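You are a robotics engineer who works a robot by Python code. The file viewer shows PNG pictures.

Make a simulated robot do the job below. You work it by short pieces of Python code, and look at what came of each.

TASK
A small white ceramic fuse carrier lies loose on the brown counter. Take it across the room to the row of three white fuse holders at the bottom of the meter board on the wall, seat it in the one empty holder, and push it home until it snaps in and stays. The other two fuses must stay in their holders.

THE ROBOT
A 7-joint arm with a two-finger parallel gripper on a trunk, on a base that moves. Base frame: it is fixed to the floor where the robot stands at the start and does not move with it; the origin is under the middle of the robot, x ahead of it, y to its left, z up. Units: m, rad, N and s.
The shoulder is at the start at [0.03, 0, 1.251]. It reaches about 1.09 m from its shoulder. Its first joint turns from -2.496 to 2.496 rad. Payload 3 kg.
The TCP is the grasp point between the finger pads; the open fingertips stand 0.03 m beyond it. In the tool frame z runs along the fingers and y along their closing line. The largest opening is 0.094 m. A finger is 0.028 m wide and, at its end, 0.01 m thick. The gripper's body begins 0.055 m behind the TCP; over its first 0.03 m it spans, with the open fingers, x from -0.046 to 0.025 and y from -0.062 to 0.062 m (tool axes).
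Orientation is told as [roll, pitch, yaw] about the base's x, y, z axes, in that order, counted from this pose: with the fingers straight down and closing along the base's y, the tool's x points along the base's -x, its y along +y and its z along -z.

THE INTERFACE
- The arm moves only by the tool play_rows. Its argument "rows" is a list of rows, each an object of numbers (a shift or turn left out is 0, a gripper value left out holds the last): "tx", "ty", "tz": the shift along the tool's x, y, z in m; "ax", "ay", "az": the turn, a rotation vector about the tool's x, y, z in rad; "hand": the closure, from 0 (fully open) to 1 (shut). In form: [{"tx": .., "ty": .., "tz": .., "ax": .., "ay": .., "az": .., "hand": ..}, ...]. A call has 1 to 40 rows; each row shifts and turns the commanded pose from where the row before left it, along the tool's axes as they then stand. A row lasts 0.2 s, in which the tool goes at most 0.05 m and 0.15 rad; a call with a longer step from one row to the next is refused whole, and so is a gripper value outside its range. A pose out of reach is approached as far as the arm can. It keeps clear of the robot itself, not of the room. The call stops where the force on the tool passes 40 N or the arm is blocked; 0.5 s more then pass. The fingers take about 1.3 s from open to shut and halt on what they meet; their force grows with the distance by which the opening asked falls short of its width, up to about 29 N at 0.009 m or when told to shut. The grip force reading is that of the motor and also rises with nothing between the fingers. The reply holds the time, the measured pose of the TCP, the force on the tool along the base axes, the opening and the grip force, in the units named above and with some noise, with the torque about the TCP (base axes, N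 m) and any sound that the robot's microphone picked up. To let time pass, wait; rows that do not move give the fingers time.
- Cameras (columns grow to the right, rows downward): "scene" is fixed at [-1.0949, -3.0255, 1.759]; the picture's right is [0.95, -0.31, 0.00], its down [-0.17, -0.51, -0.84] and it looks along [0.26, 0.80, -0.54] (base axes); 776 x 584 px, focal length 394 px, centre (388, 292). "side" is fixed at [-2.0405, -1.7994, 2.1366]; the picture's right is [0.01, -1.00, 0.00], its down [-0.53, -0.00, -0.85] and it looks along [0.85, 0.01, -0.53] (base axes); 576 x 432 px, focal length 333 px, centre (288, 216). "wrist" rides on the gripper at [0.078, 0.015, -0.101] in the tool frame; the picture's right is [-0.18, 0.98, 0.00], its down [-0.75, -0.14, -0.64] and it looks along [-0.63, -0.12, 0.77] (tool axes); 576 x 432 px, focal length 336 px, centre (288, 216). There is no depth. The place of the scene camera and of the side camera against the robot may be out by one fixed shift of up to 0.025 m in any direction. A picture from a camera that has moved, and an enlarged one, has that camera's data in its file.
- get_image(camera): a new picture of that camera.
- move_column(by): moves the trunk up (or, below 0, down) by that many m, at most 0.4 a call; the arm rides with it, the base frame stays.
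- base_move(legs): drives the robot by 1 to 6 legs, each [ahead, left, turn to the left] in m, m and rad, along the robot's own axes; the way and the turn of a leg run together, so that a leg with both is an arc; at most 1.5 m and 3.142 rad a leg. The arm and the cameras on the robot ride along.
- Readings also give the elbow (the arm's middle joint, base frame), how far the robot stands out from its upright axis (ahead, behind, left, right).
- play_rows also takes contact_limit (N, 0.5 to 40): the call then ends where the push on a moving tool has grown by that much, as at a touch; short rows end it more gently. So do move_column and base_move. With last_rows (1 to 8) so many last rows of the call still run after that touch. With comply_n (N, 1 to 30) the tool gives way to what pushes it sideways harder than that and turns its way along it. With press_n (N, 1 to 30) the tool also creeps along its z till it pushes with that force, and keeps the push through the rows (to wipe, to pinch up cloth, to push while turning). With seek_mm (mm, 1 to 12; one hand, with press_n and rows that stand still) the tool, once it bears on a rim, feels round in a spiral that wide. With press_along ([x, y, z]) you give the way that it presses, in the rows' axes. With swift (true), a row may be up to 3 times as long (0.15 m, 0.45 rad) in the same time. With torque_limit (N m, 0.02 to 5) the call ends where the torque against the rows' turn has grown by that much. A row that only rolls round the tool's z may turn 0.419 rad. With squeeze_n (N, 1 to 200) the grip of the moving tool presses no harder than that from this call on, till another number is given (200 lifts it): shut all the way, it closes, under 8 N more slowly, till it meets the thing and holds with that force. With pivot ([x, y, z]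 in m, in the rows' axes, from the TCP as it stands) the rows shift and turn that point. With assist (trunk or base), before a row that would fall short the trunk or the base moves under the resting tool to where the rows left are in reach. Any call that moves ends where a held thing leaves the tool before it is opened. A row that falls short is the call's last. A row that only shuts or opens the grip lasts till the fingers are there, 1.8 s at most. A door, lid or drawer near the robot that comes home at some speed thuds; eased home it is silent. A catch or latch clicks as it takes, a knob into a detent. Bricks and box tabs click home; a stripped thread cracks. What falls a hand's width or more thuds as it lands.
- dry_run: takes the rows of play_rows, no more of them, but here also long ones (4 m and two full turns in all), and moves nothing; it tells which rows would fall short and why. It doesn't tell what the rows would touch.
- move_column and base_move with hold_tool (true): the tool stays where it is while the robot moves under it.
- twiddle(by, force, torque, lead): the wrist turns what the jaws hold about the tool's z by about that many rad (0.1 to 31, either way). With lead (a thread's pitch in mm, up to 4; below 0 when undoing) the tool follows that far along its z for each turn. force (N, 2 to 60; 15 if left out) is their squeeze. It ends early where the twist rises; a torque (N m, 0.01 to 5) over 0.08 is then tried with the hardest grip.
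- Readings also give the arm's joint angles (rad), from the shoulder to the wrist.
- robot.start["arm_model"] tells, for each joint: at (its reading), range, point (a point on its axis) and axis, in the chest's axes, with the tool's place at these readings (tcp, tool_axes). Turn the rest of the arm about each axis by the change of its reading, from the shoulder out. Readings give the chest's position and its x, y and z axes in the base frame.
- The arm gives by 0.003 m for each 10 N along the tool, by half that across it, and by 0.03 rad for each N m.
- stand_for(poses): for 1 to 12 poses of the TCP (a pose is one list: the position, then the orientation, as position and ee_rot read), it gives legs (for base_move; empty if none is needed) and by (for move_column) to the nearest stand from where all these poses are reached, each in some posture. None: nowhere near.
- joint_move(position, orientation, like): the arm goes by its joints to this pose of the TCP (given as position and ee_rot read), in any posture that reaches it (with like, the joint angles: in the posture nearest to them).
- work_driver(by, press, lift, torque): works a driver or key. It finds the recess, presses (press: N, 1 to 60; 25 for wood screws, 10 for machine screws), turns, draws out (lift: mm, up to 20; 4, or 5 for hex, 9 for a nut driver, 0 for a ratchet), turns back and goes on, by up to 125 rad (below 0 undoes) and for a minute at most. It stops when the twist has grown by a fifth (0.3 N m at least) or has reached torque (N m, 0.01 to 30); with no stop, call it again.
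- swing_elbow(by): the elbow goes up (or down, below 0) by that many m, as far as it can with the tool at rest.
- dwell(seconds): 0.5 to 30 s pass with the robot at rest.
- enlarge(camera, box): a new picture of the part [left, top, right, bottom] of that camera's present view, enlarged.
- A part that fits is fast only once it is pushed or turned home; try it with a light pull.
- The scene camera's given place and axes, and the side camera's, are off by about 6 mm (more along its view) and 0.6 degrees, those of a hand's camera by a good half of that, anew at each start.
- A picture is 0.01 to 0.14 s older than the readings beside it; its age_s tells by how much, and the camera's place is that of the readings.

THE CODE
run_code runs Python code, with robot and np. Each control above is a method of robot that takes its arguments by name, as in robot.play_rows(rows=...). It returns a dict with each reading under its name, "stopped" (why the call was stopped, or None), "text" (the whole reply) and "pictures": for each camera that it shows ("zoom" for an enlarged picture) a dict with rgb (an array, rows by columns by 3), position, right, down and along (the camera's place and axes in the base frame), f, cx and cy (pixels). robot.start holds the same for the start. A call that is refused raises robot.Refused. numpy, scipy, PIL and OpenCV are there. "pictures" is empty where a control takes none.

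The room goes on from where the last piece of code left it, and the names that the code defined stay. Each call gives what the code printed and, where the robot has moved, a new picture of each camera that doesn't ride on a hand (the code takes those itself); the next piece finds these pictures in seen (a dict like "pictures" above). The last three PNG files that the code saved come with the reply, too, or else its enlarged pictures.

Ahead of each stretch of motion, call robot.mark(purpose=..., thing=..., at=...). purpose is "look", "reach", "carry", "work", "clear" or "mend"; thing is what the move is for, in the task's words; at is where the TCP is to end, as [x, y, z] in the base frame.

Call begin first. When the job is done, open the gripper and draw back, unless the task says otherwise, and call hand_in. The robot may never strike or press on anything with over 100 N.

Request:
begin()

```text
The code runs in /workdir/runs/start0.
t: 0.0
position: [0.3974, -0.3282, 1.584]
ee_rot: [0.003, 0.002, 0.001]
wrist_force: [0.7, -0.1, 0.4]
moment: [-0.01, 0.01, -0.03]
grip_width: 0.0938
gripper_force: 0.0
joint angles: [0.913, 0.15, -0.093, 0.166, 0.183, 0.674, -0.752]
elbow: [0.2305, -0.1736, 1.7907]
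trunk travel left (down, up): [-0.343, 0.047]
robot x, y, heading: [0.0019, 0.0029, -0.005]
stands out: [0.467, 0.301, 0.269, 0.398]
chest position: [0.0026, -0.0021, 1.336]
chest axes: [[1.0, 0.0, -0.0016], [0.0, 1.0, 0.0013], [0.0016, -0.0013, 1.0]]
at 0 s; pictures: scene, side
```

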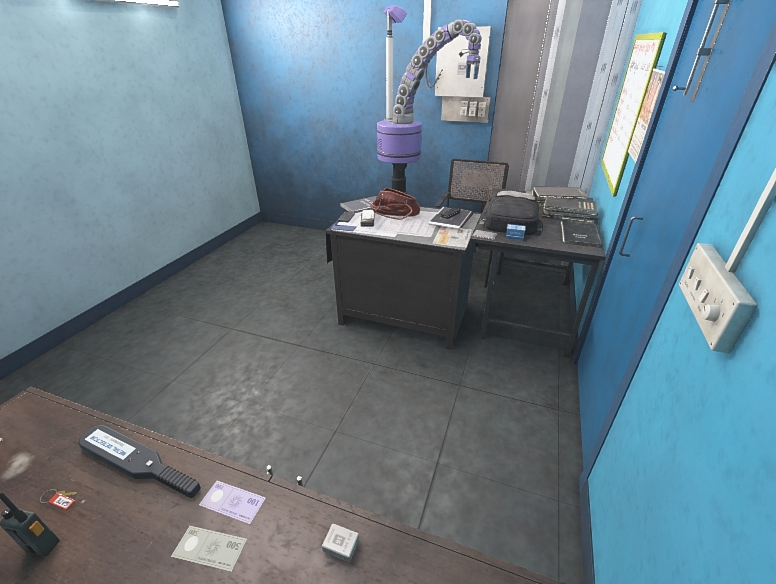

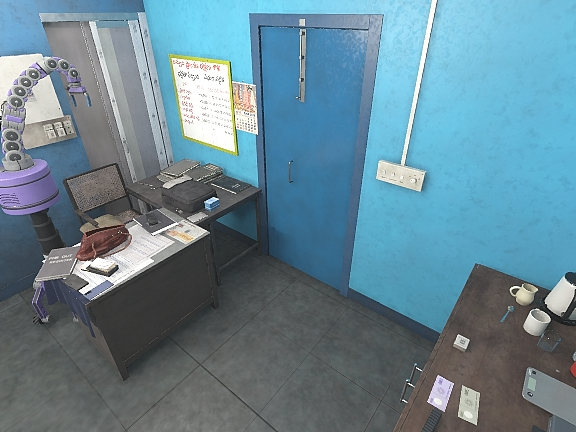

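```python
import json
from PIL import Image
s=robot.start
print(s.keys())
print(s['text'])
print(s['arm_model'])
def save(p,name,scale=1):
    im=Image.fromarray(np.asarray(p['rgb']).astype(np.uint8))
    if scale!=1: im=im.resize((int(im.width*scale),int(im.height*scale)),Image.LANCZOS)
    im.save(name)
for k,p in s['pictures'].items(): print(k,{a:b for a,b in p.items() if a!='rgb'})
z=robot.enlarge(camera='scene',box=[300,500,390,580]); print(z['text']); save(z['pictures']['zoom'],'a.png')
print({a:b for a,b in z['pictures']['zoom'].items() if a!='rgb'})
z=robot.enlarge(camera='scene',box=[420,70,510,140]); save(z['pictures']['zoom'],'b.png')
z=robot.get_image(camera='wrist'); save(z['pictures']['wrist'],'c.png')
```

```text
dict_keys(['stopped', 'text', 't', 'position', 'ee_rot', 'wrist_force', 'moment', 'grip_width', 'gripper_force', 'joint angles', 'elbow', 'trunk travel left (down, up)', 'robot x, y, heading', 'stands out', 'chest position', 'chest axes', 'pictures', 'arm_model'])
t: 0.0
position: [0.3974, -0.3282, 1.584]
ee_rot: [0.003, 0.002, 0.001]
wrist_force: [0.7, -0.1, 0.4]
moment: [-0.01, 0.01, -0.03]
grip_width: 0.0938
gripper_force: 0.0
joint angles: [0.913, 0.15, -0.093, 0.166, 0.183, 0.674, -0.752]
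elbow: [0.2305, -0.1736, 1.7907]
trunk travel left (down, up): [-0.343, 0.047]
robot x, y, heading: [0.0019, 0.0029, -0.005]
stands out: [0.467, 0.301, 0.269, 0.398]
chest position: [0.0026, -0.0021, 1.336]
chest axes: [[1.0, 0.0, -0.0016], [0.0, 1.0, 0.0013], [0.0016, -0.0013, 1.0]]
{'at': [0.91368, 0.1494, -0.09163, 0.16493, 0.18361, 0.67317, -0.75276], 'range': [[-2.46091, 2.46091], [-0.41888, 0.64577], [-0.62832, 0.62832], [-0.29671, 0.64577], [-2.86234, 2.86234], [-0.68068, 0.68068], [-3.00197, 3.00197]], 'point': [[0.028, 0.0016, -0.0841], [0.0461, -0.022, 0.1336], [0.0868, -0.0647, 0.2563], [0.2278, -0.17, 0.4586], [0.2726, -0.212, 0.4883], [0.3923, -0.3241, 0.4467], [0.3924, -0.3242, 0.3867]], 'axis': [[0.0016, -0.0013, -1.0], [2.3752, 1.8326, 0.0015], [1.1025, -1.4282, -0.863], [2.9218, 2.6519, -0.6562], [0.6565, -0.6153, 0.4364], [2.0513, 2.1891, 0.0009], [0.0021, -0.0016, -1.0]], 'slides': [False, False, False, False, False, False, False], 'tcp': [0.3927, -0.3244, 0.2517], 'tool_axes': [[-1.0, 0.0001, -0.0021], [0.0001, 1.0, -0.0016], [0.0021, -0.0016, -1.0]]}
scene {'position': array([-1.0949, -3.0255,  1.759 ]), 'right': array([ 0.9499, -0.3125,  0.    ]), 'down': array([-0.1685, -0.5122, -0.8422]), 'along': array([ 0.2632,  0.8   , -0.5392]), 'f': 394.2, 'cx': 388.0, 'cy': 292.0, 'age_s': 0.089}
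wrist {'position': array([ 0.3211, -0.3145,  1.6843]), 'right': array([0.1853, 0.9827, 0.0011]), 'down': array([ 0.7548, -0.143 ,  0.6401]), 'along': array([ 0.6292, -0.1177, -0.7682]), 'f': 335.6, 'cx': 288.0, 'cy': 216.0, 'age_s': 0.084}
side {'position': array([-2.0405, -1.7994,  2.1366]), 'right': array([ 0.006, -1.   ,  0.   ]), 'down': array([-0.5279, -0.0032, -0.8493]), 'along': array([ 0.8493,  0.0051, -0.528 ]), 'f': 332.7, 'cx': 288.0, 'cy': 216.0, 'age_s': 0.082}
7.30 times; it has an f, cx and cy of its own
{'position': array([-1.0949, -3.0255,  1.759 ]), 'right': array([ 0.9499, -0.3125,  0.    ]), 'down': array([-0.1685, -0.5122, -0.8422]), 'along': array([ 0.2632,  0.8   , -0.5392]), 'f': 2877.3, 'cx': 701.9, 'cy': -1518.4, 'age_s': 0.089}
at 0 s; pictures: a.png, b.png, c.png
```

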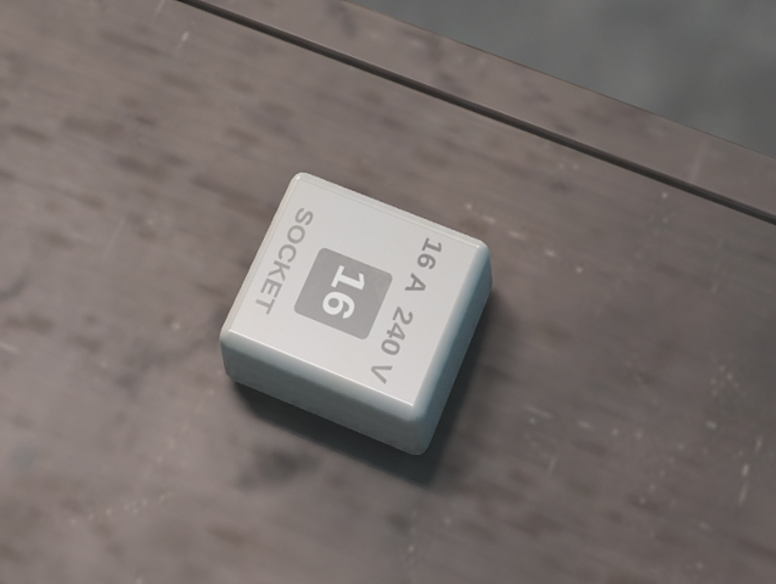

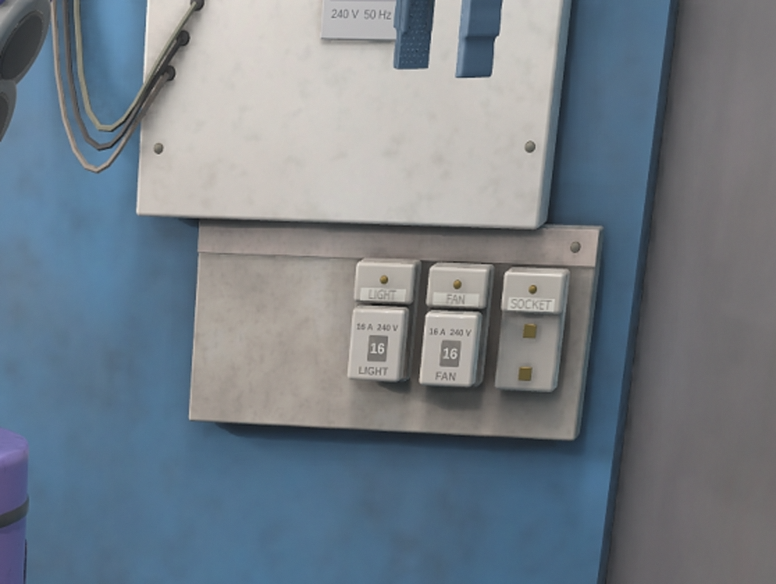

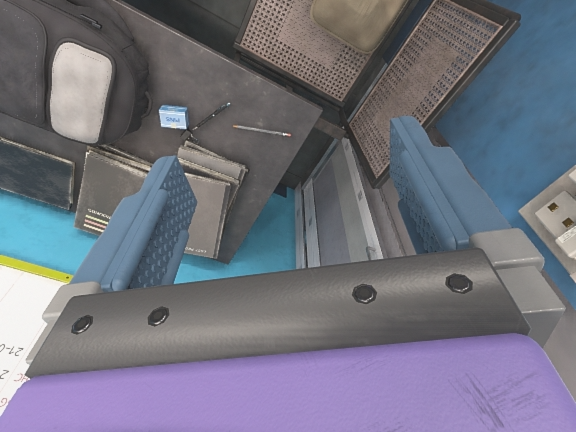

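```python
def ray(p,u,v):
    d=np.array(p['along'])+np.array(p['right'])*(u-p['cx'])/p['f']+np.array(p['down'])*(v-p['cy'])/p['f']
    return np.array(p['position']),d/np.linalg.norm(d)
def onz(p,u,v,z):
    o,d=ray(p,u,v); return o+d*(z-o[2])/d[2]
def tri(*rs):
    A=np.zeros((3,3));b=np.zeros(3)
    for o,d in rs:
        M=np.eye(3)-np.outer(d,d);A+=M;b+=M@o
    x=np.linalg.solve(A,b)
    return x,[float(np.linalg.norm(np.cross(x-o,d))) for o,d in rs]
def proj(p,X):
    v=np.array(X)-np.array(p['position']); z=v@p['along']
    return np.array([p['cx']+p['f']*(v@p['right'])/z,p['cy']+p['f']*(v@p['down'])/z])
def zoom(cam,box,name,scale=1):
    z=robot.enlarge(camera=cam,box=box)['pictures']['zoom']; save(z,name,scale); return z
np.set_printoptions(precision=4,suppress=True)
S0=s['pictures']['scene'];D0=s['pictures']['side'];W0=s['pictures']['wrist']
zs_car=robot.enlarge(camera='scene',box=[300,500,390,580])['pictures']['zoom']
zs_hold=robot.enlarge(camera='scene',box=[420,70,510,140])['pictures']['zoom']
zd_car=zoom('side',[430,320,494,368],'a.png')
zd_hold=zoom('side',[20,105,90,155],'b.png')
zw_hold=zoom('wrist',[476,160,576,280],'c.png')
```

```text
at 0 s; pictures: a.png, b.png, c.png
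```

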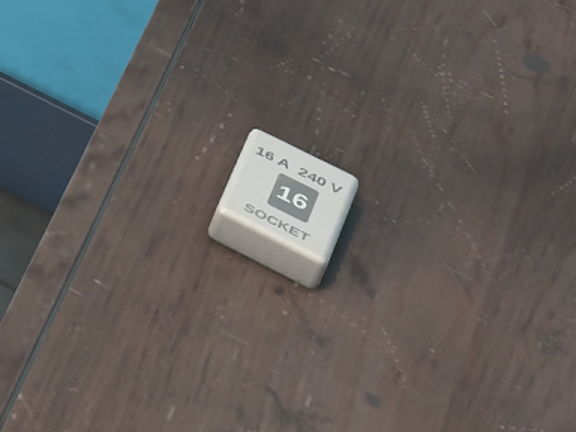

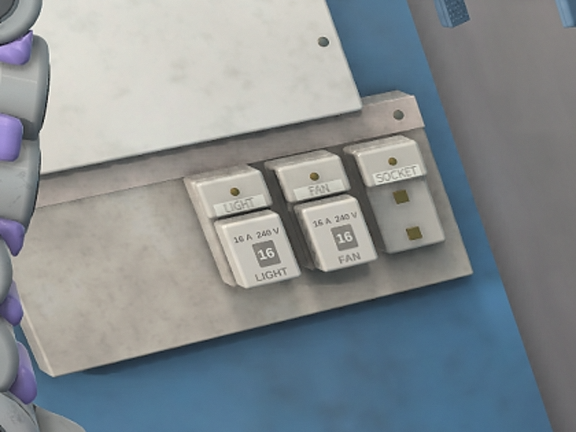

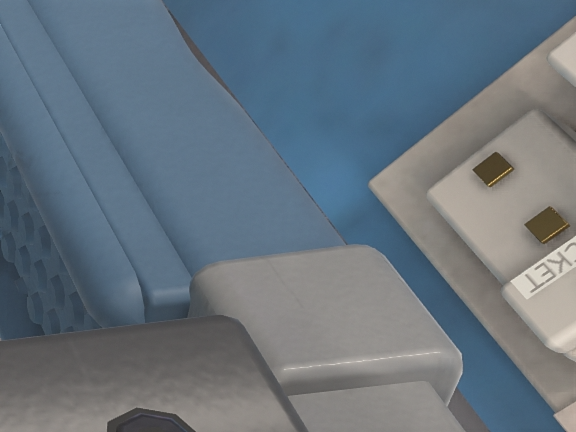

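```python
# carrier top corners: label TL, TR, BR, BL
sc=[(487,243),(420,420),(226,333),(299,172)]
sd=[(251,127),(361,177),(324,262),(216,211)]
C=[]
for a,b in zip(sc,sd):
    x,e=tri(ray(zs_car,*a),ray(zd_car,*b));C.append(x);print(x,e)
C=np.array(C);print(C.mean(0),[np.linalg.norm(C[i]-C[(i+1)%4]) for i in range(4)])
print('16',tri(ray(zs_car,344,294),ray(zd_car,293,198)))
print('holders')
for n,a,b in [('screwL',(384,280),(235,191)),('screwF',(457,284),(314,176)),('screwS',(532,289),(392,161)),('up',(529,330),(402,197)),('low',(525,373),(414,233)),('16L',(377,348),(266,254)),('16F',(450,353),(345,237)),('boardscrew',(575,246),(398,115)),('mscrew',(530,146),(323,42)),('boardBR',(575,439),(473,273)),('boardBL',(190,419),(53,376))]:
    print(n,*tri(ray(zs_hold,*a),ray(zd_hold,*b)))
print(tri(ray(zs_hold,529,330),ray(zd_hold,402,197),ray(zw_hold,547,224)))
print(tri(ray(zs_hold,525,373),ray(zd_hold,414,233),ray(zw_hold,493,168)))
z1=zoom('scene',[300,130,620,370],'a.png',1.5)
z2=zoom('side',[0,150,300,390],'b.png',2)
z3=zoom('side',[0,230,120,350],'c.png',1.5)
```

```text
[-1.0152 -2.5849  0.8526] [0.0038337976538164753, 0.003833797653816888]
[-1.0461 -2.6265  0.8543] [0.003152487522163555, 0.0031524875221634377]
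[-1.0946 -2.5861  0.853 ] [0.002781101866421735, 0.0027811018664216608]
[-1.0647 -2.5464  0.851 ] [0.003510445406245209, 0.0035104454062450446]
[-1.0551 -2.586   0.8528] [np.float64(0.05182750920922183), np.float64(0.06316400279721843), np.float64(0.04976375807307296), np.float64(0.0626843094944993)]
16 (array([-1.0592, -2.5866,  0.8543]), [0.0034852800310862767, 0.003485280031085474])
holders
screwL [0.6131 0.1542 1.3224] [0.004884298984408751, 0.004884298984408802]
screwF [0.6694 0.1102 1.3212] [0.00423762606324905, 0.004237626063249125]
screwS [0.7263 0.0649 1.3199] [0.004109689175175275, 0.004109689175175434]
up [0.7318 0.0711 1.2818] [0.003472359054769426, 0.0034723590547692394]
low [0.7347 0.0738 1.2428] [0.003820220421419402, 0.0038202204214193144]
16L [0.6056 0.1417 1.2623] [0.004151050018083331, 0.004151050018082979]
16F [0.6619 0.0962 1.2615] [0.00420615735044434, 0.00420615735044477]
boardscrew [0.7727 0.0731 1.3544] [0.003440775379745891, 0.0034407753797459557]
mscrew [0.7186 0.0867 1.4413] [0.0035228855930823757, 0.003522885593082421]
boardBR [0.7961 0.0671 1.1799] [0.003630459976344989, 0.003630459976345232]
boardBL [0.4874 0.3088 1.1785] [0.0050270825489075995, 0.005027082548907298]
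(array([0.734 , 0.064 , 1.2832]), [0.007724269337604114, 0.006906906845026203, 0.012510635155117819])
(array([0.7346, 0.0644, 1.2445]), [0.007135455137264108, 0.007738490667511643, 0.012103993093170447])
at 0 s; pictures: a.png, b.png, c.png
```

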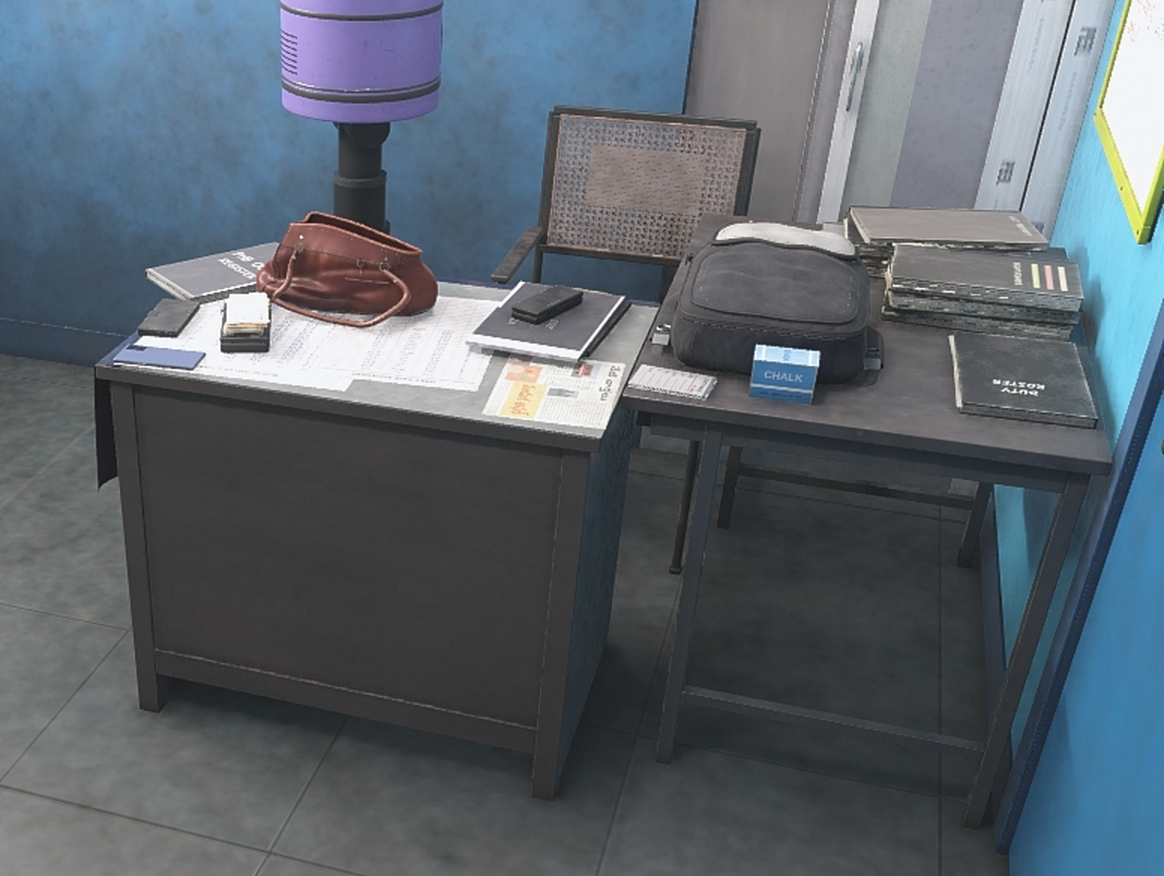

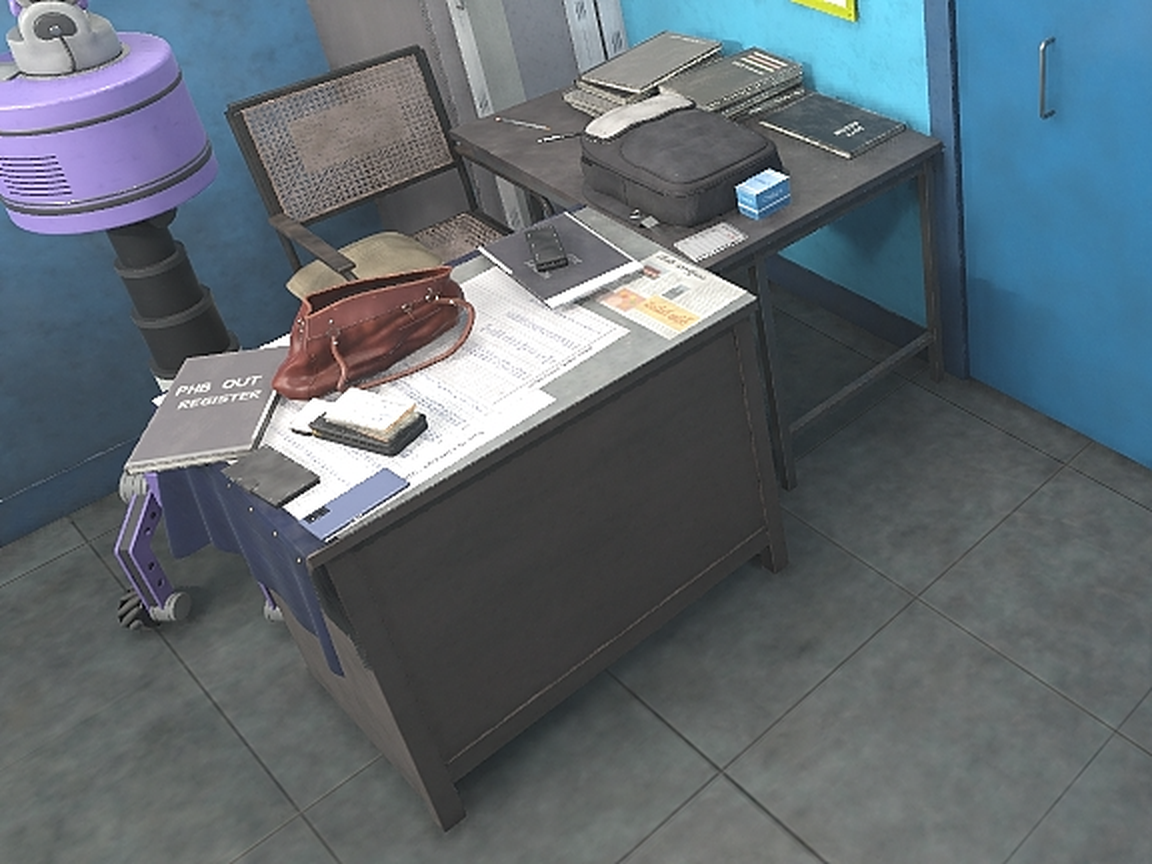

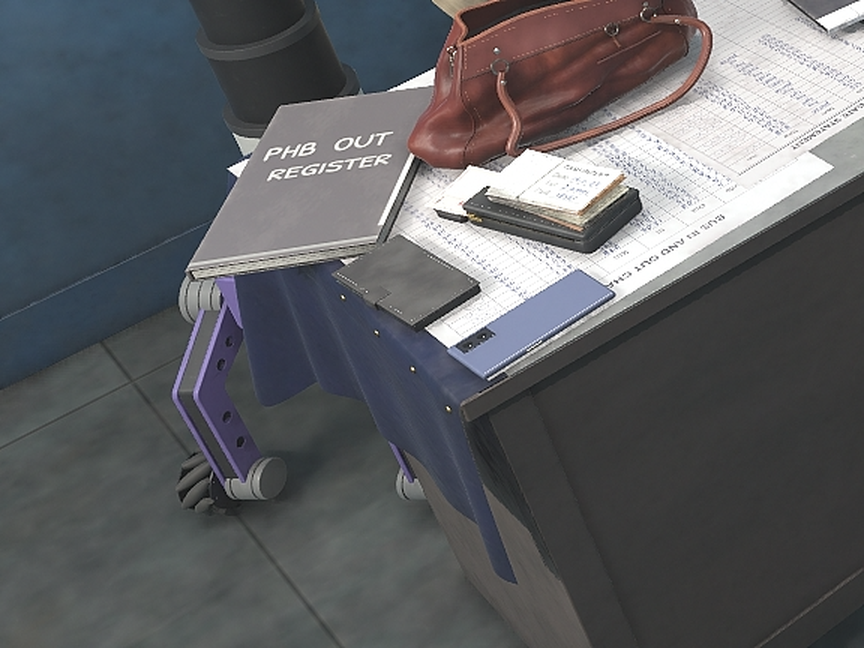

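```python
th=np.arctan2(0.0671-0.3088,0.7961-0.4874);print(th,np.degrees(th))
def setroom(t):
    global U,N,TH
    TH=t;U=np.array([np.cos(t),np.sin(t),0]);N=np.array([-np.sin(t),np.cos(t),0])
setroom(th)
def rm(x): x=np.array(x); return np.array([x@U,x@N,x[2]])
def bs(u,n,z=0): return u*U+n*N+np.array([0,0,z])
def T(n,a,b):
    x,e=tri(ray(z1,a[0]/1.5,a[1]/1.5),ray(z2,b[0]/2,b[1]/2));print(n,rm(x),np.round(e[0],3))
T('desk FL',(97,366),(311,556))
T('desk FR',(601,437),(757,297))
T('desk BR',(660,307),(590,207))
T('book corner',(147,270),(127,466))
T('desk foot FL',(140,711),(446,831))
T('chair back TL',(553,106),(226,106))
T('chair back TR',(757,122),(421,45))
T('chair arm L',(498,279),(348,270))
T('table FR',(1112,463),(942,144))
for n,a in [('desk BL',(153,401))]: print(n,rm(onz(z2,a[0]/2,a[1]/2,0.76)))
print('wheel',rm(onz(z3,207/1.5,490/1.5,0.05)),onz(z3,207/1.5,490/1.5,0.05))
for n,a in [('corner',(262,221)),('leftwall',(0,378)),('leftwall2',(130,299)),('backwall',(326,230)),('rightwall',(578,380)),('rightwall',(583,540))]:
    print(n,rm(onz(S0,*a,0)))
for n,a in [('counter corner',(29,387)),('counter edge',(300,487)),('counter edge',(560,583))]:
    print(n,rm(onz(S0,*a,0.82)))
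for n,a in [('counter corner',(475,263)),('counter edge',(393,431))]:
    print(n,rm(onz(D0,*a,0.82)))
print('carrier',[rm(c) for c in C])
print('holder',rm([0.7318,0.0711,1.2818]),rm([0.6619,0.0962,1.2615]))
print('cams',rm(S0['position']),rm(D0['position']))
# top-down views
import cv2
def topdown(p,z,ur=(-2.0,2.2),nr=(-3.3,0.9),res=0.005):
    us=np.arange(*ur,res);ns=np.arange(nr[1],nr[0],-res)
    uu,nn=np.meshgrid(us,ns);X=uu[...,None]*U+nn[...,None]*N+np.array([0,0,z])-p['position']
    zz=X@p['along'];mx=p['cx']+p['f']*(X@p['right'])/zz;my=p['cy']+p['f']*(X@p['down'])/zz
    mx[zz<0]=-1
    return cv2.remap(np.asarray(p['rgb']).astype(np.uint8),mx.astype(np.float32),my.astype(np.float32),cv2.INTER_LINEAR)
Image.fromarray(topdown(S0,0)).save('a.png')
z4=zoom('side',[376,250,576,432],'b.png',1.5)
z5=zoom('scene',[350,0,530,180],'c.png',1.3)
```

```text
-0.664264490087051 -38.05955176239773
desk FL [-0.1657 -0.9747  0.7296] 0.006
desk FR [ 0.7272 -0.974   0.7375] 0.002
desk BR [ 0.7308 -0.3856  0.7368] 0.0
book corner [-0.2691 -0.5532  0.7493] 0.006
desk foot FL [-0.1463 -0.9571 -0.043 ] 0.008
chair back TL [0.3325 0.455  0.8875] 0.006
chair back TR [0.8091 0.4391 0.8935] 0.003
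chair arm L [0.3254 0.0113 0.6061] 0.004
table FR [ 1.481  -0.7983  0.7326] 0.003
desk BL [-0.175  -0.4061  0.76  ]
wheel [-0.3158 -0.0187  0.05  ] [-0.2602  0.1799  0.05  ]
corner [-1.8093  0.4606  0.    ]
leftwall [-1.848  -2.2121  0.    ]
leftwall2 [-1.8483 -1.2767  0.    ]
backwall [-0.9979  0.4826  0.    ]
rightwall [ 1.5068 -1.0191  0.    ]
rightwall [ 1.4877 -2.0024  0.    ]
counter corner [-0.3867 -2.6008  0.82  ]
counter edge [ 0.6048 -2.5999  0.82  ]
counter edge [ 1.213  -2.5994  0.82  ]
counter corner [ 1.4457 -2.5919  0.82  ]
counter edge [ 0.2293 -2.5912  0.82  ]
carrier [array([ 0.7942, -2.6611,  0.8526]), array([ 0.7955, -2.7129,  0.8543]), array([ 0.7324, -2.7111,  0.853 ]), array([ 0.7315, -2.6613,  0.851 ])]
holder [0.5324 0.5071 1.2818] [0.4619 0.4838 1.2615]
cams [ 1.0031 -3.0572  1.759 ] [-0.4973 -2.6747  2.1366]
at 0 s; pictures: a.png, b.png, c.png
```

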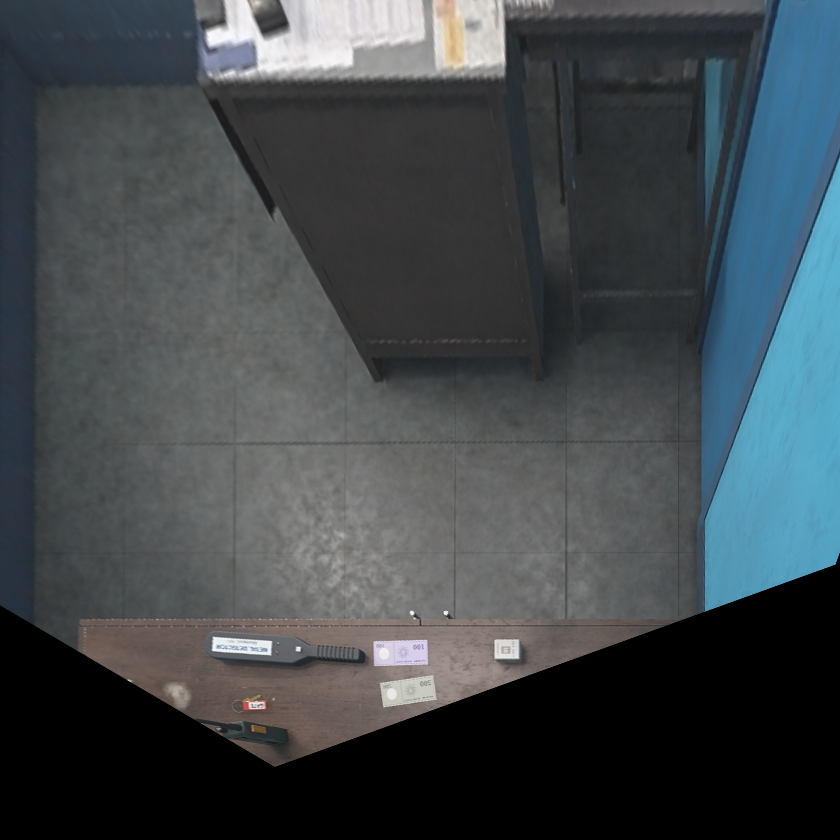

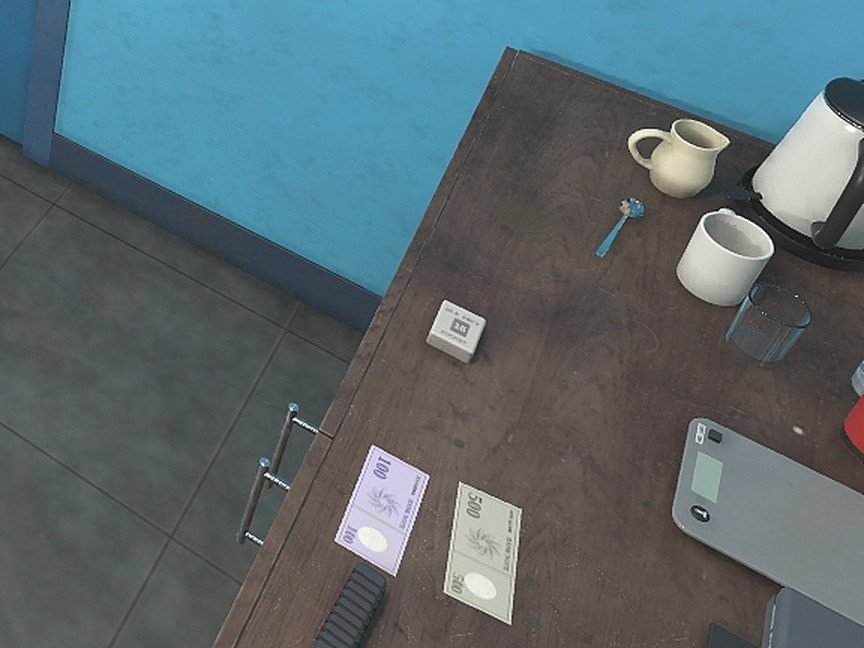

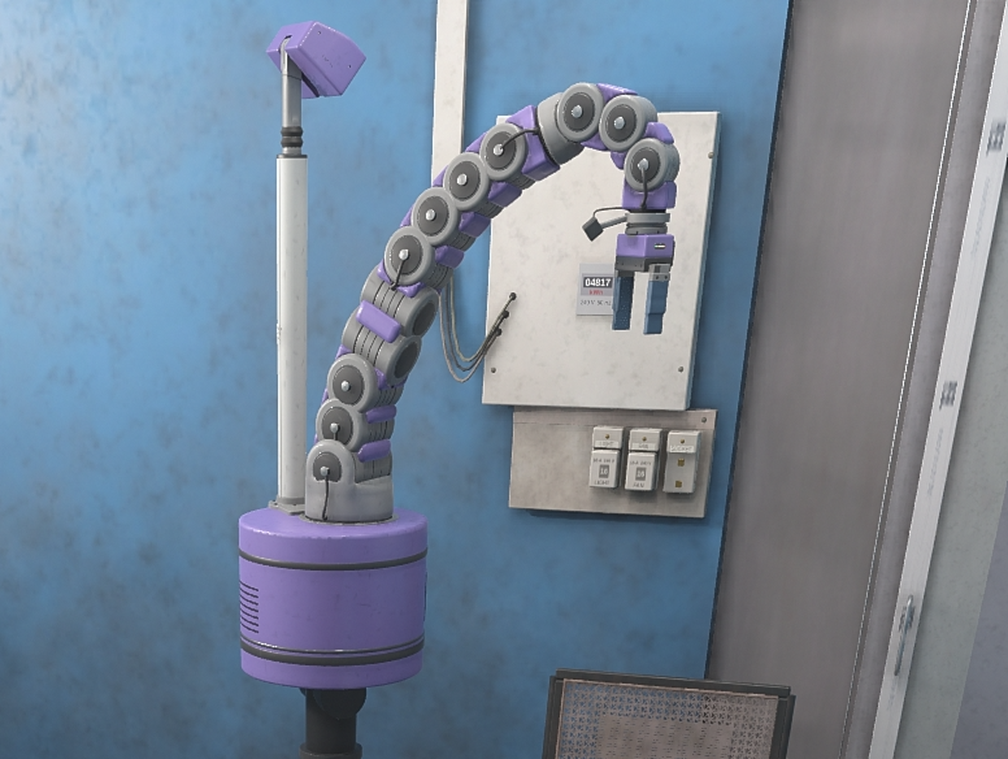

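```python
from scipy.spatial.transform import Rotation as Rot
from scipy.optimize import least_squares
AM=s['arm_model'];QR=np.array(AM['range'])
def Rx(a): c,s_=np.cos(a),np.sin(a);return np.array([[1,0,0],[0,c,-s_],[0,s_,c]])
def Ry(a): c,s_=np.cos(a),np.sin(a);return np.array([[c,0,s_],[0,1,0],[-s_,0,c]])
def Rz(a): c,s_=np.cos(a),np.sin(a);return np.array([[c,-s_,0],[s_,c,0],[0,0,1]])
L=0.0682
def fk(q,pts=False,s3=1,off7=0):
    p=np.array([0.028,0.0016,-0.0841+0.0851]);R=Rz(-q[0]);P=[p.copy()]
    for i in range(3): R=R@Ry(q[1]);p=p+R[:,2]*L;P.append(p)
    for i in range(2): R=R@Rx(s3*q[2]);p=p+R[:,2]*L;P.append(p)
    for i in range(4): R=R@Ry(q[3]);p=p+R[:,2]*L;P.append(p)
    R=R@Rz(q[4]);p=p+R[:,2]*0.061;P.append(p)
    for i in range(3): R=R@Ry(q[5]);p=p+R[:,2]*(L if i<2 else 0.195);P.append(p)
    R=R@Rz(q[6]+off7)
    return (p,R,np.array(P)) if pts else (p,R)
p,R,P=fk(AM['at'],True);print(p,AM['tcp']);print(R.T);print(P[[2,4,8,9,12]])
for a in [(260,480),(410,485),(200,298)]:
    for z in (0.05,0.1,0.4): print(a,z,onz(z3,a[0]/1.5,a[1]/1.5,z))
z6=zoom('side',[20,270,92,334],'a.png',1.5)
z7=zoom('scene',[445,38,495,88],'b.png',1.3)
z8=zoom('scene',[455,95,495,125],'c.png',1.3)
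```

```text
[ 0.3934 -0.3251  0.251 ] [0.3927, -0.3244, 0.2517]
[[-1.      0.0002 -0.0008]
 [ 0.0002  1.     -0.0005]
 [ 0.0008 -0.0005 -1.    ]]
[[ 0.0465 -0.0223  0.1336]
 [ 0.0874 -0.0652  0.2563]
 [ 0.2288 -0.1709  0.4582]
 [ 0.2736 -0.2129  0.4879]
 [ 0.3933 -0.325   0.446 ]]
(260, 480) 0.05 [-0.2413  0.114   0.05  ]
(260, 480) 0.1 [-0.2844  0.0681  0.1   ]
(260, 480) 0.4 [-0.5431 -0.207   0.4   ]
(410, 485) 0.05 [-0.2492 -0.1114  0.05  ]
(410, 485) 0.1 [-0.2921 -0.1519  0.1   ]
(410, 485) 0.4 [-0.5497 -0.3946  0.4   ]
(200, 298) 0.05 [0.1361 0.4474 0.05  ]
(200, 298) 0.1 [0.084  0.3936 0.1   ]
(200, 298) 0.4 [-0.229   0.0706  0.4   ]
at 0 s; pictures: a.png, b.png, c.png
```

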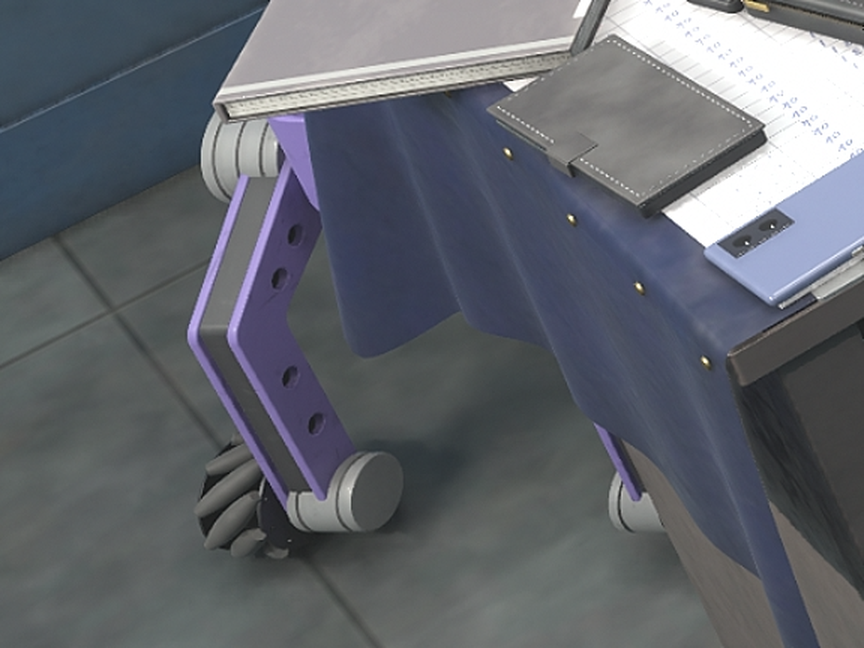

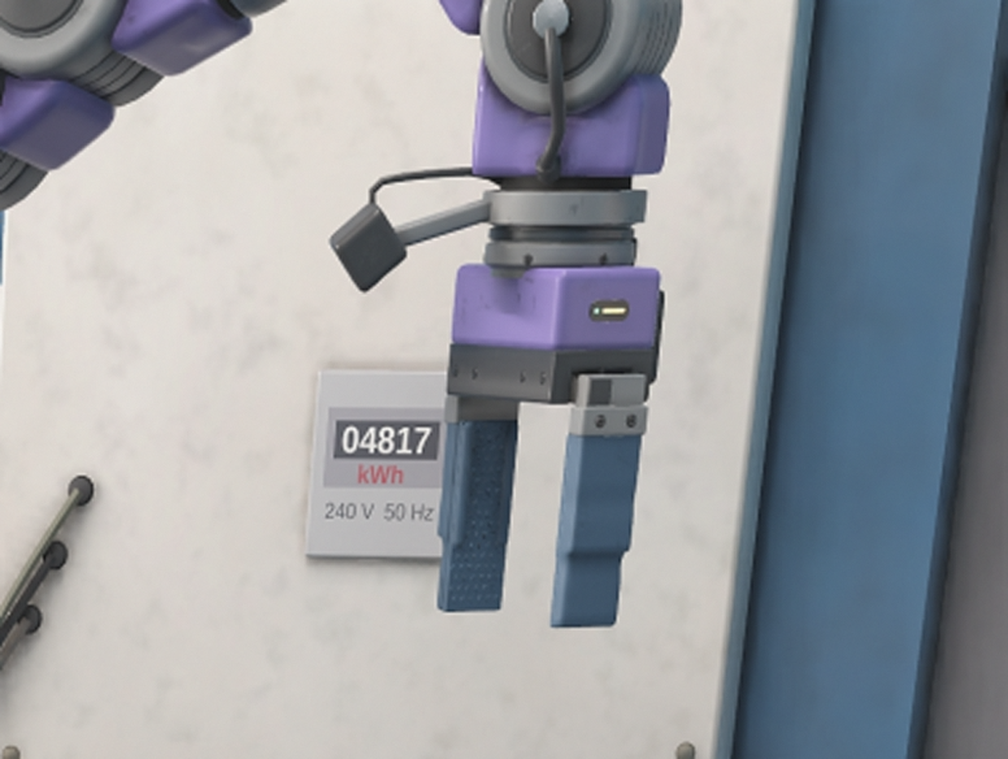

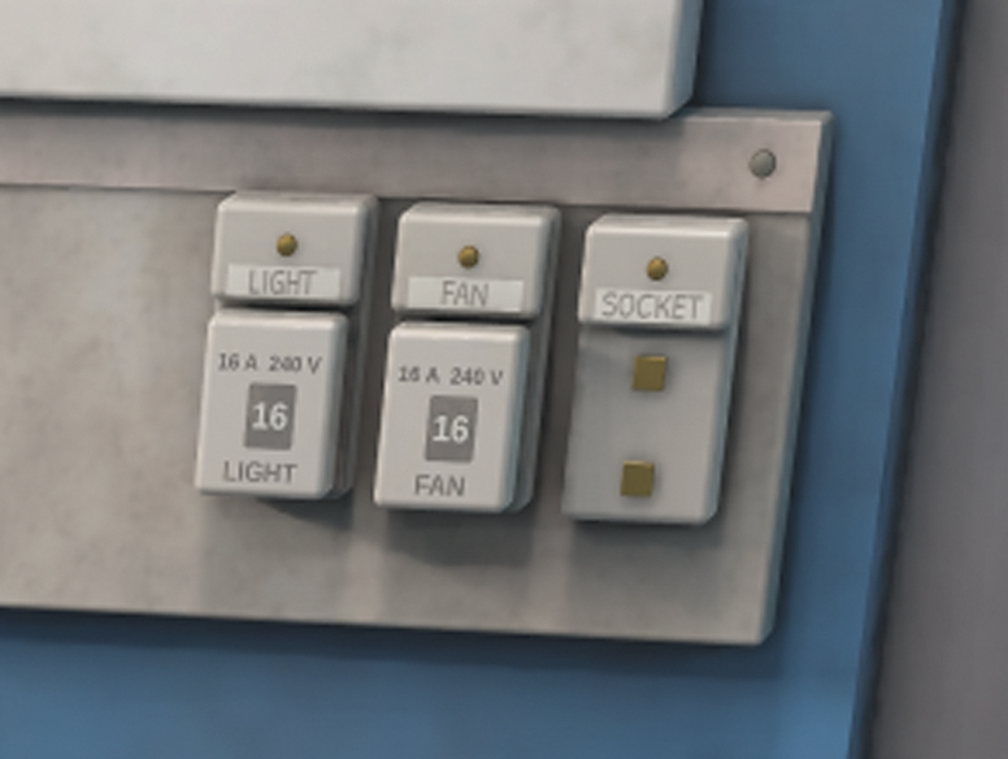

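```python
tcp=np.array(s['position'])
zz=zoom('side',[55,75,105,115],'a.png',1.5)
for sy in (1,-1):
    for sx in (1,-1):
        for yy in (0.047,0.057):
            X=tcp+[sx*0.014,sy*yy,-0.03];print(sy,sx,yy,proj(z7,X)*1.3,proj(zz,X)*1.5)
def chest(u,n,h,dz=0): return bs(u,n,1.336+dz),Rz(TH+h)
def ik(pw,Rw,ch,q0=None,n=30,seed=0):
    pc=ch[1].T@(pw-ch[0]);Rc=ch[1].T@Rw
    mid=QR.mean(1);half=(QR[:,1]-QR[:,0])/2
    rng=np.random.default_rng(seed);out=[]
    for i in range(n if q0 is None else 1):
        qi=mid+half*rng.uniform(-.8,.8,7) if q0 is None else np.clip(q0,QR[:,0]+1e-4,QR[:,1]-1e-4)
        def f(q):
            p,R=fk(q);return np.r_[(p-pc)*10,Rot.from_matrix(R.T@Rc).as_rotvec()*3,0.03*((q-mid)/half)**3]
        r=least_squares(f,qi,bounds=(QR[:,0],QR[:,1]),max_nfev=80)
        if np.linalg.norm(r.fun[:6])<0.01 and not any(np.abs(r.x-o[1]).max()<0.15 for o in out): out.append((float(np.abs((r.x-mid)/half).max()),r.x))
    return sorted(out,key=lambda a:a[0])
Z=np.array([0,0,1.])
def frame(x,z): return np.c_[x,np.cross(z,x),z]
for st in [(0,0.03,0.66,0),(-0.05,0.05,0,0),(-0.05,0.05,0,-0.2),(-0.05,0.05,0,-0.33),(-0.12,0.05,0,-0.2)]:
    for nm,x in (('cam below',-Z),('cam above',Z)):
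        for nn in (0.3,0.47):
            o=ik(bs(0.535,nn,1.28),frame(x,N),chest(*st),n=10)
            print(st,nm,nn,[(round(a,2),np.round(b,2).tolist()) for a,b in o[:2]])
```

```text
1 1 0.047 [528.7861 563.9915] [421.696  475.8442]
1 1 0.057 [518.1387 562.4002] [399.2879 475.8107]
1 -1 0.047 [473.1931 565.4649] [387.4576 491.2912]
1 -1 0.057 [462.6812 563.8649] [364.8258 491.2571]
-1 1 0.047 [632.0415 579.4234] [632.3782 476.1589]
-1 1 0.057 [643.375  581.1173] [654.7961 476.1924]
-1 -1 0.047 [575.1432 580.9825] [600.2437 491.6122]
-1 -1 0.057 [586.3344 582.6859] [622.8856 491.6464]
(0, 0.03, 0.66, 0) cam below 0.3 [(0.74, [0.57, 0.36, 0.18, 0.41, -1.86, -0.5, 0.42]), (0.88, [0.39, 0.35, 0.37, 0.39, 1.06, 0.48, -2.65])]
(0, 0.03, 0.66, 0) cam below 0.47 [(0.67, [0.2, 0.37, 0.21, 0.38, -1.58, -0.46, 0.45]), (0.88, [0.04, 0.37, 0.37, 0.36, 1.38, 0.44, -2.64])]
(0, 0.03, 0.66, 0) cam above 0.3 [(0.89, [0.46, 0.36, 0.31, 0.4, -2.01, -0.49, -2.68])]
(0, 0.03, 0.66, 0) cam above 0.47 [(0.87, [0.71, 0.36, -0.33, 0.38, -0.95, -0.52, -2.61]), (0.89, [0.08, 0.37, 0.33, 0.37, -1.71, -0.45, -2.66])]
(-0.05, 0.05, 0, 0) cam below 0.3 [(0.77, [-0.03, 0.38, 0.11, 0.36, -1.75, -0.53, 0.54]), (0.85, [-0.28, 0.38, 0.33, 0.34, 1.14, 0.52, -2.54])]
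(-0.05, 0.05, 0, 0) cam below 0.47 [(0.7, [-0.33, 0.4, 0.09, 0.34, -1.46, -0.48, 0.57]), (0.83, [-0.61, 0.4, 0.33, 0.31, 1.42, 0.47, -2.5])]
(-0.05, 0.05, 0, 0) cam above 0.3 [(0.76, [-0.19, 0.38, 0.26, 0.35, 1.22, 0.52, 0.58]), (0.85, [0.37, 0.38, -0.29, 0.35, -1.3, -0.56, -2.57])]
(-0.05, 0.05, 0, 0) cam above 0.47 [(0.69, [-0.52, 0.4, 0.26, 0.32, 1.5, 0.47, 0.61]), (0.83, [0.15, 0.4, -0.35, 0.31, -1.03, -0.48, -2.49])]
(-0.05, 0.05, 0, -0.2) cam below 0.3 [(0.72, [-0.27, 0.25, 0.33, 0.35, 1.06, 0.49, -2.17]), (0.75, [-0.11, 0.25, 0.18, 0.37, -1.87, -0.51, 0.91])]
(-0.05, 0.05, 0, -0.2) cam below 0.47 [(0.65, [-0.37, 0.28, 0.12, 0.34, -1.59, -0.44, 0.92]), (0.72, [-0.59, 0.27, 0.32, 0.32, 1.28, 0.42, -2.16])]
(-0.05, 0.05, 0, -0.2) cam above 0.3 [(0.72, [-0.23, 0.25, 0.3, 0.35, 1.11, 0.49, 0.96]), (0.74, [-0.16, 0.25, 0.23, 0.36, -1.93, -0.5, -2.22])]
(-0.05, 0.05, 0, -0.2) cam above 0.47 [(0.62, [-0.54, 0.27, 0.27, 0.32, 1.34, 0.42, 0.96]), (0.73, [-0.45, 0.28, 0.2, 0.33, -1.69, -0.43, -2.21])]
(-0.05, 0.05, 0, -0.33) cam below 0.3 [(0.73, [-0.31, 0.2, 0.31, 0.3, 1.07, 0.5, -1.85]), (0.76, [-0.12, 0.21, 0.16, 0.32, -1.84, -0.52, 1.23])]
(-0.05, 0.05, 0, -0.33) cam below 0.47 [(0.61, [-0.61, 0.23, 0.28, 0.26, 1.22, 0.42, -1.82]), (0.65, [-0.28, 0.23, 0.03, 0.29, -1.54, -0.44, 1.25])]
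(-0.05, 0.05, 0, -0.33) cam above 0.3 [(0.73, [-0.29, 0.2, 0.29, 0.3, 1.1, 0.5, 1.28]), (0.75, [-0.15, 0.21, 0.18, 0.32, -1.88, -0.51, -1.9])]
(-0.05, 0.05, 0, -0.33) cam above 0.47 [(0.61, [-0.57, 0.23, 0.25, 0.27, 1.27, 0.42, 1.31]), (0.65, [-0.3, 0.24, 0.04, 0.29, -1.56, -0.44, -1.89])]
(-0.12, 0.05, 0, -0.2) cam below 0.3 [(0.79, [-0.24, 0.32, 0.25, 0.25, 1.25, 0.54, -2.01]), (0.8, [0.06, 0.32, 0.0, 0.27, -1.61, -0.54, 1.08])]
(-0.12, 0.05, 0, -0.2) cam below 0.47 [(0.65, [0.13, 0.36, -0.26, 0.2, -1.22, -0.45, 1.21]), (0.67, [-0.2, 0.35, -0.01, 0.23, 1.67, 0.46, -1.99])]
(-0.12, 0.05, 0, -0.2) cam above 0.3 [(0.79, [-0.19, 0.32, 0.21, 0.26, 1.29, 0.54, 1.12]), (0.8, [0.04, 0.32, 0.02, 0.27, -1.63, -0.54, -2.06])]
(-0.12, 0.05, 0, -0.2) cam above 0.47 [(0.64, [0.21, 0.36, -0.32, 0.18, -1.19, -0.44, -1.9]), (0.67, [-0.15, 0.35, -0.05, 0.23, -1.43, -0.46, -1.99])]
at 0 s; pictures: a.png
```

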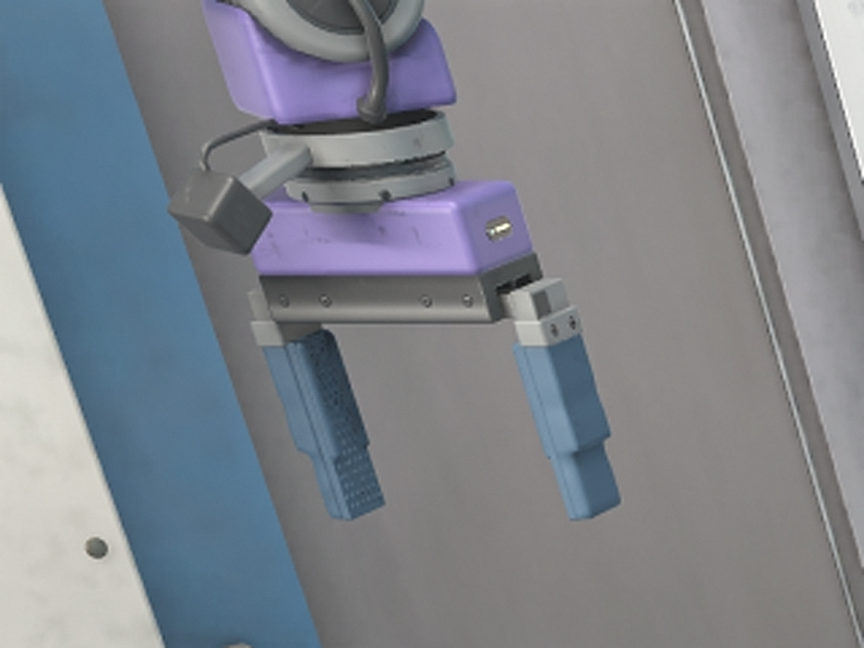

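```python
OFF=np.array([0.003,-0.013,0.019])
car=C.mean(0)+OFF;print(car,rm(car))
for st in [(0.35,-2.13,0,0),(0.35,-2.13,0,-0.2),(0.42,-2.15,0,0),(0.42,-2.15,0,-0.2),(0.42,-2.15,0,-0.3)]:
    for z in (1.08,0.88):
        o=ik(np.r_[car[:2],z],frame(-U,-Z),chest(*st),n=8)
        print(st,z,[(round(a,2),np.round(b,2).tolist()) for a,b in o[:3]])
print(rm(onz(z3,5/1.5,388/1.5,-0.019)+OFF),rm(onz(z3,165/1.5,305/1.5,-0.019)+OFF))
print('handle',rm(tri(ray(S0,300,480),ray(z4,293/1.5,407/1.5))[0]+OFF))
print('desk leg',rm(onz(z2,275/2,610/2,-0.019)+OFF))
```

```text
[-1.0521 -2.599   0.8718] [ 0.7738 -2.695   0.8718]
(0.35, -2.13, 0, 0) 1.08 [(0.71, [0.94, 0.49, 0.01, 0.12, -0.0, 0.4, -0.97])]
(0.35, -2.13, 0, 0) 0.88 []
(0.35, -2.13, 0, -0.2) 1.08 [(0.79, [0.95, 0.4, 0.01, 0.08, -0.01, 0.54, -0.96])]
(0.35, -2.13, 0, -0.2) 0.88 [(0.71, [0.94, 0.49, 0.01, 0.12, -0.0, 0.4, -0.97])]
(0.42, -2.15, 0, 0) 1.08 [(0.58, [1.0, 0.42, 0.03, 0.24, -0.02, 0.31, -1.04])]
(0.42, -2.15, 0, 0) 0.88 [(0.91, [1.02, 0.6, 0.01, 0.13, 0.0, 0.28, -1.04])]
(0.42, -2.15, 0, -0.2) 1.08 [(0.65, [1.05, 0.32, -0.01, 0.21, 0.01, 0.44, -1.03])]
(0.42, -2.15, 0, -0.2) 0.88 [(0.58, [1.0, 0.42, 0.03, 0.24, -0.02, 0.31, -1.04])]
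(0.42, -2.15, 0, -0.3) 1.08 [(0.8, [1.01, 0.3, 0.02, 0.15, -0.02, 0.55, -1.04])]
(0.42, -2.15, 0, -0.3) 0.88 [(0.54, [0.97, 0.36, 0.05, 0.24, -0.05, 0.37, -1.04])]
[-0.421   0.5457 -0.    ] [-0.1907  0.5583 -0.    ]
handle [ 0.5883 -2.5662  0.7974]
desk leg [-0.1009 -0.1683 -0.    ]
at 0 s; pictures: none, as the robot has not moved
```

```python
def leg(a,b):
    # a,b: (u,n,heading) in room axes -> body twist
    d=np.array(b[:2])-np.array(a[:2]);dh=b[2]-a[2]
    k=1 if abs(dh)<1e-6 else (dh/2)/np.sin(dh/2)
    v=Rz(-(a[2]+dh/2))[:2,:2]@d*k
    return [float(v[0]),float(v[1]),float(dh)]
def sim(a,l,n=40):
    out=[];p=np.array(a,float)
    for i in range(n):
        p=p+np.r_[Rz(p[2]+l[2]/n/2)[:2,:2]@np.array(l[:2])/n,l[2]/n];out.append(p)
    return out
OBS={'desk':(-0.18,0.74,-0.99,-0.40),'book':(-0.27,0,-0.7,-0.42),'wall':(-2,2,0.55,1),'counter':(-0.38,1.5,-3.3,-2.56),'chair':(0.33,0.83,0.0,0.5),'lw':(-3,-1.83,-3,1)}
edge=np.array([(x,y) for x in np.linspace(-.3,.3,21) for y in (-.27,.27)]+[(x,y) for y in np.linspace(-.27,.27,21) for x in (-.3,.3)])
def clear(ps):
    res={}
    for k,(a,b,c,d) in OBS.items():
        m=[]
        for p in ps:
            E=edge@Rz(p[2])[:2,:2].T+p[:2]
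            m.append(np.hypot(np.maximum(0,np.maximum(a-E[:,0],E[:,0]-b)),np.maximum(0,np.maximum(c-E[:,1],E[:,1]-d))).min())
        res[k]=(round(float(min(m)),3),int(np.argmin(m)))
    return res
def rpose(r):
    x,y,h=r['robot x, y, heading'];q=rm([x,y,0]);return np.array([q[0],q[1],h-TH])
W=[(0,0,-TH),(-0.25,0.09,0.36),(-0.75,-0.05,0),(-0.72,-1.25,0),(0.42,-2.15,0)]
for a,b in zip(W,W[1:]):
    l=leg(a,b);ps=sim(a,l);print(np.round(l,3),ps[-1],clear(ps))
```

```text
[-0.174  0.202 -0.304] [-0.25  0.09  0.36] {'desk': (0.004, 0), 'book': (0.024, 0), 'wall': (0.102, 39), 'counter': (2.164, 0), 'chair': (0.0, 0), 'lw': (1.204, 39)}
[-0.52  -0.048 -0.36 ] [-0.75 -0.05 -0.  ] {'desk': (0.159, 25), 'book': (0.147, 30), 'wall': (0.109, 0), 'counter': (2.241, 39), 'chair': (0.227, 0), 'lw': (0.78, 39)}
[ 0.03 -1.2   0.  ] [-0.72 -1.25  0.  ] {'desk': (0.24, 39), 'book': (0.157, 30), 'wall': (0.36, 0), 'counter': (1.041, 39), 'chair': (0.774, 7), 'lw': (0.781, 0)}
[ 1.14 -0.9   0.  ] [ 0.42 -2.15  0.  ] {'desk': (0.141, 4), 'book': (0.326, 0), 'wall': (1.552, 0), 'counter': (0.14, 39), 'chair': (1.235, 0), 'lw': (0.839, 0)}
at 0 s; pictures: none, as the robot has not moved
```

```python
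W=[(0,0,-TH),(-0.25,0.07,0.34),(-0.75,-0.05,0),(-0.72,-1.25,0),(0.42,-2.15,0)]
robot.mark(purpose='reach',thing='white ceramic fuse carrier',at=[float(car[0]),float(car[1]),0.88])
r=robot.base_move(legs=[leg(W[0],W[1]),leg(W[1],W[2])]);print(r['text']);print(rpose(r))
```

```text
t: 4.8
position: [-0.5219, -0.0746, 1.5833]
ee_rot: [0.001, 0.001, -0.65]
wrist_force: [0.1, 0.4, -0.1]
moment: [0.0, 0.0, -0.04]
grip_width: 0.0938
gripper_force: 0.0
joint angles: [0.913, 0.15, -0.093, 0.164, 0.183, 0.674, -0.752]
elbow: [-0.5589, 0.1508, 1.7924]
trunk travel left (down, up): [-0.343, 0.047]
robot x, y, heading: [-0.6412, 0.4279, -0.649]
stands out: [0.467, 0.299, 0.269, 0.397]
chest position: [-0.6377, 0.4247, 1.3355]
chest axes: [[0.7954, -0.6061, -0.0013], [0.6061, 0.7954, 0.0013], [0.0003, -0.0018, 1.0]]
[-0.7687 -0.0584  0.0153]
at 5 s; pictures: scene, side
```

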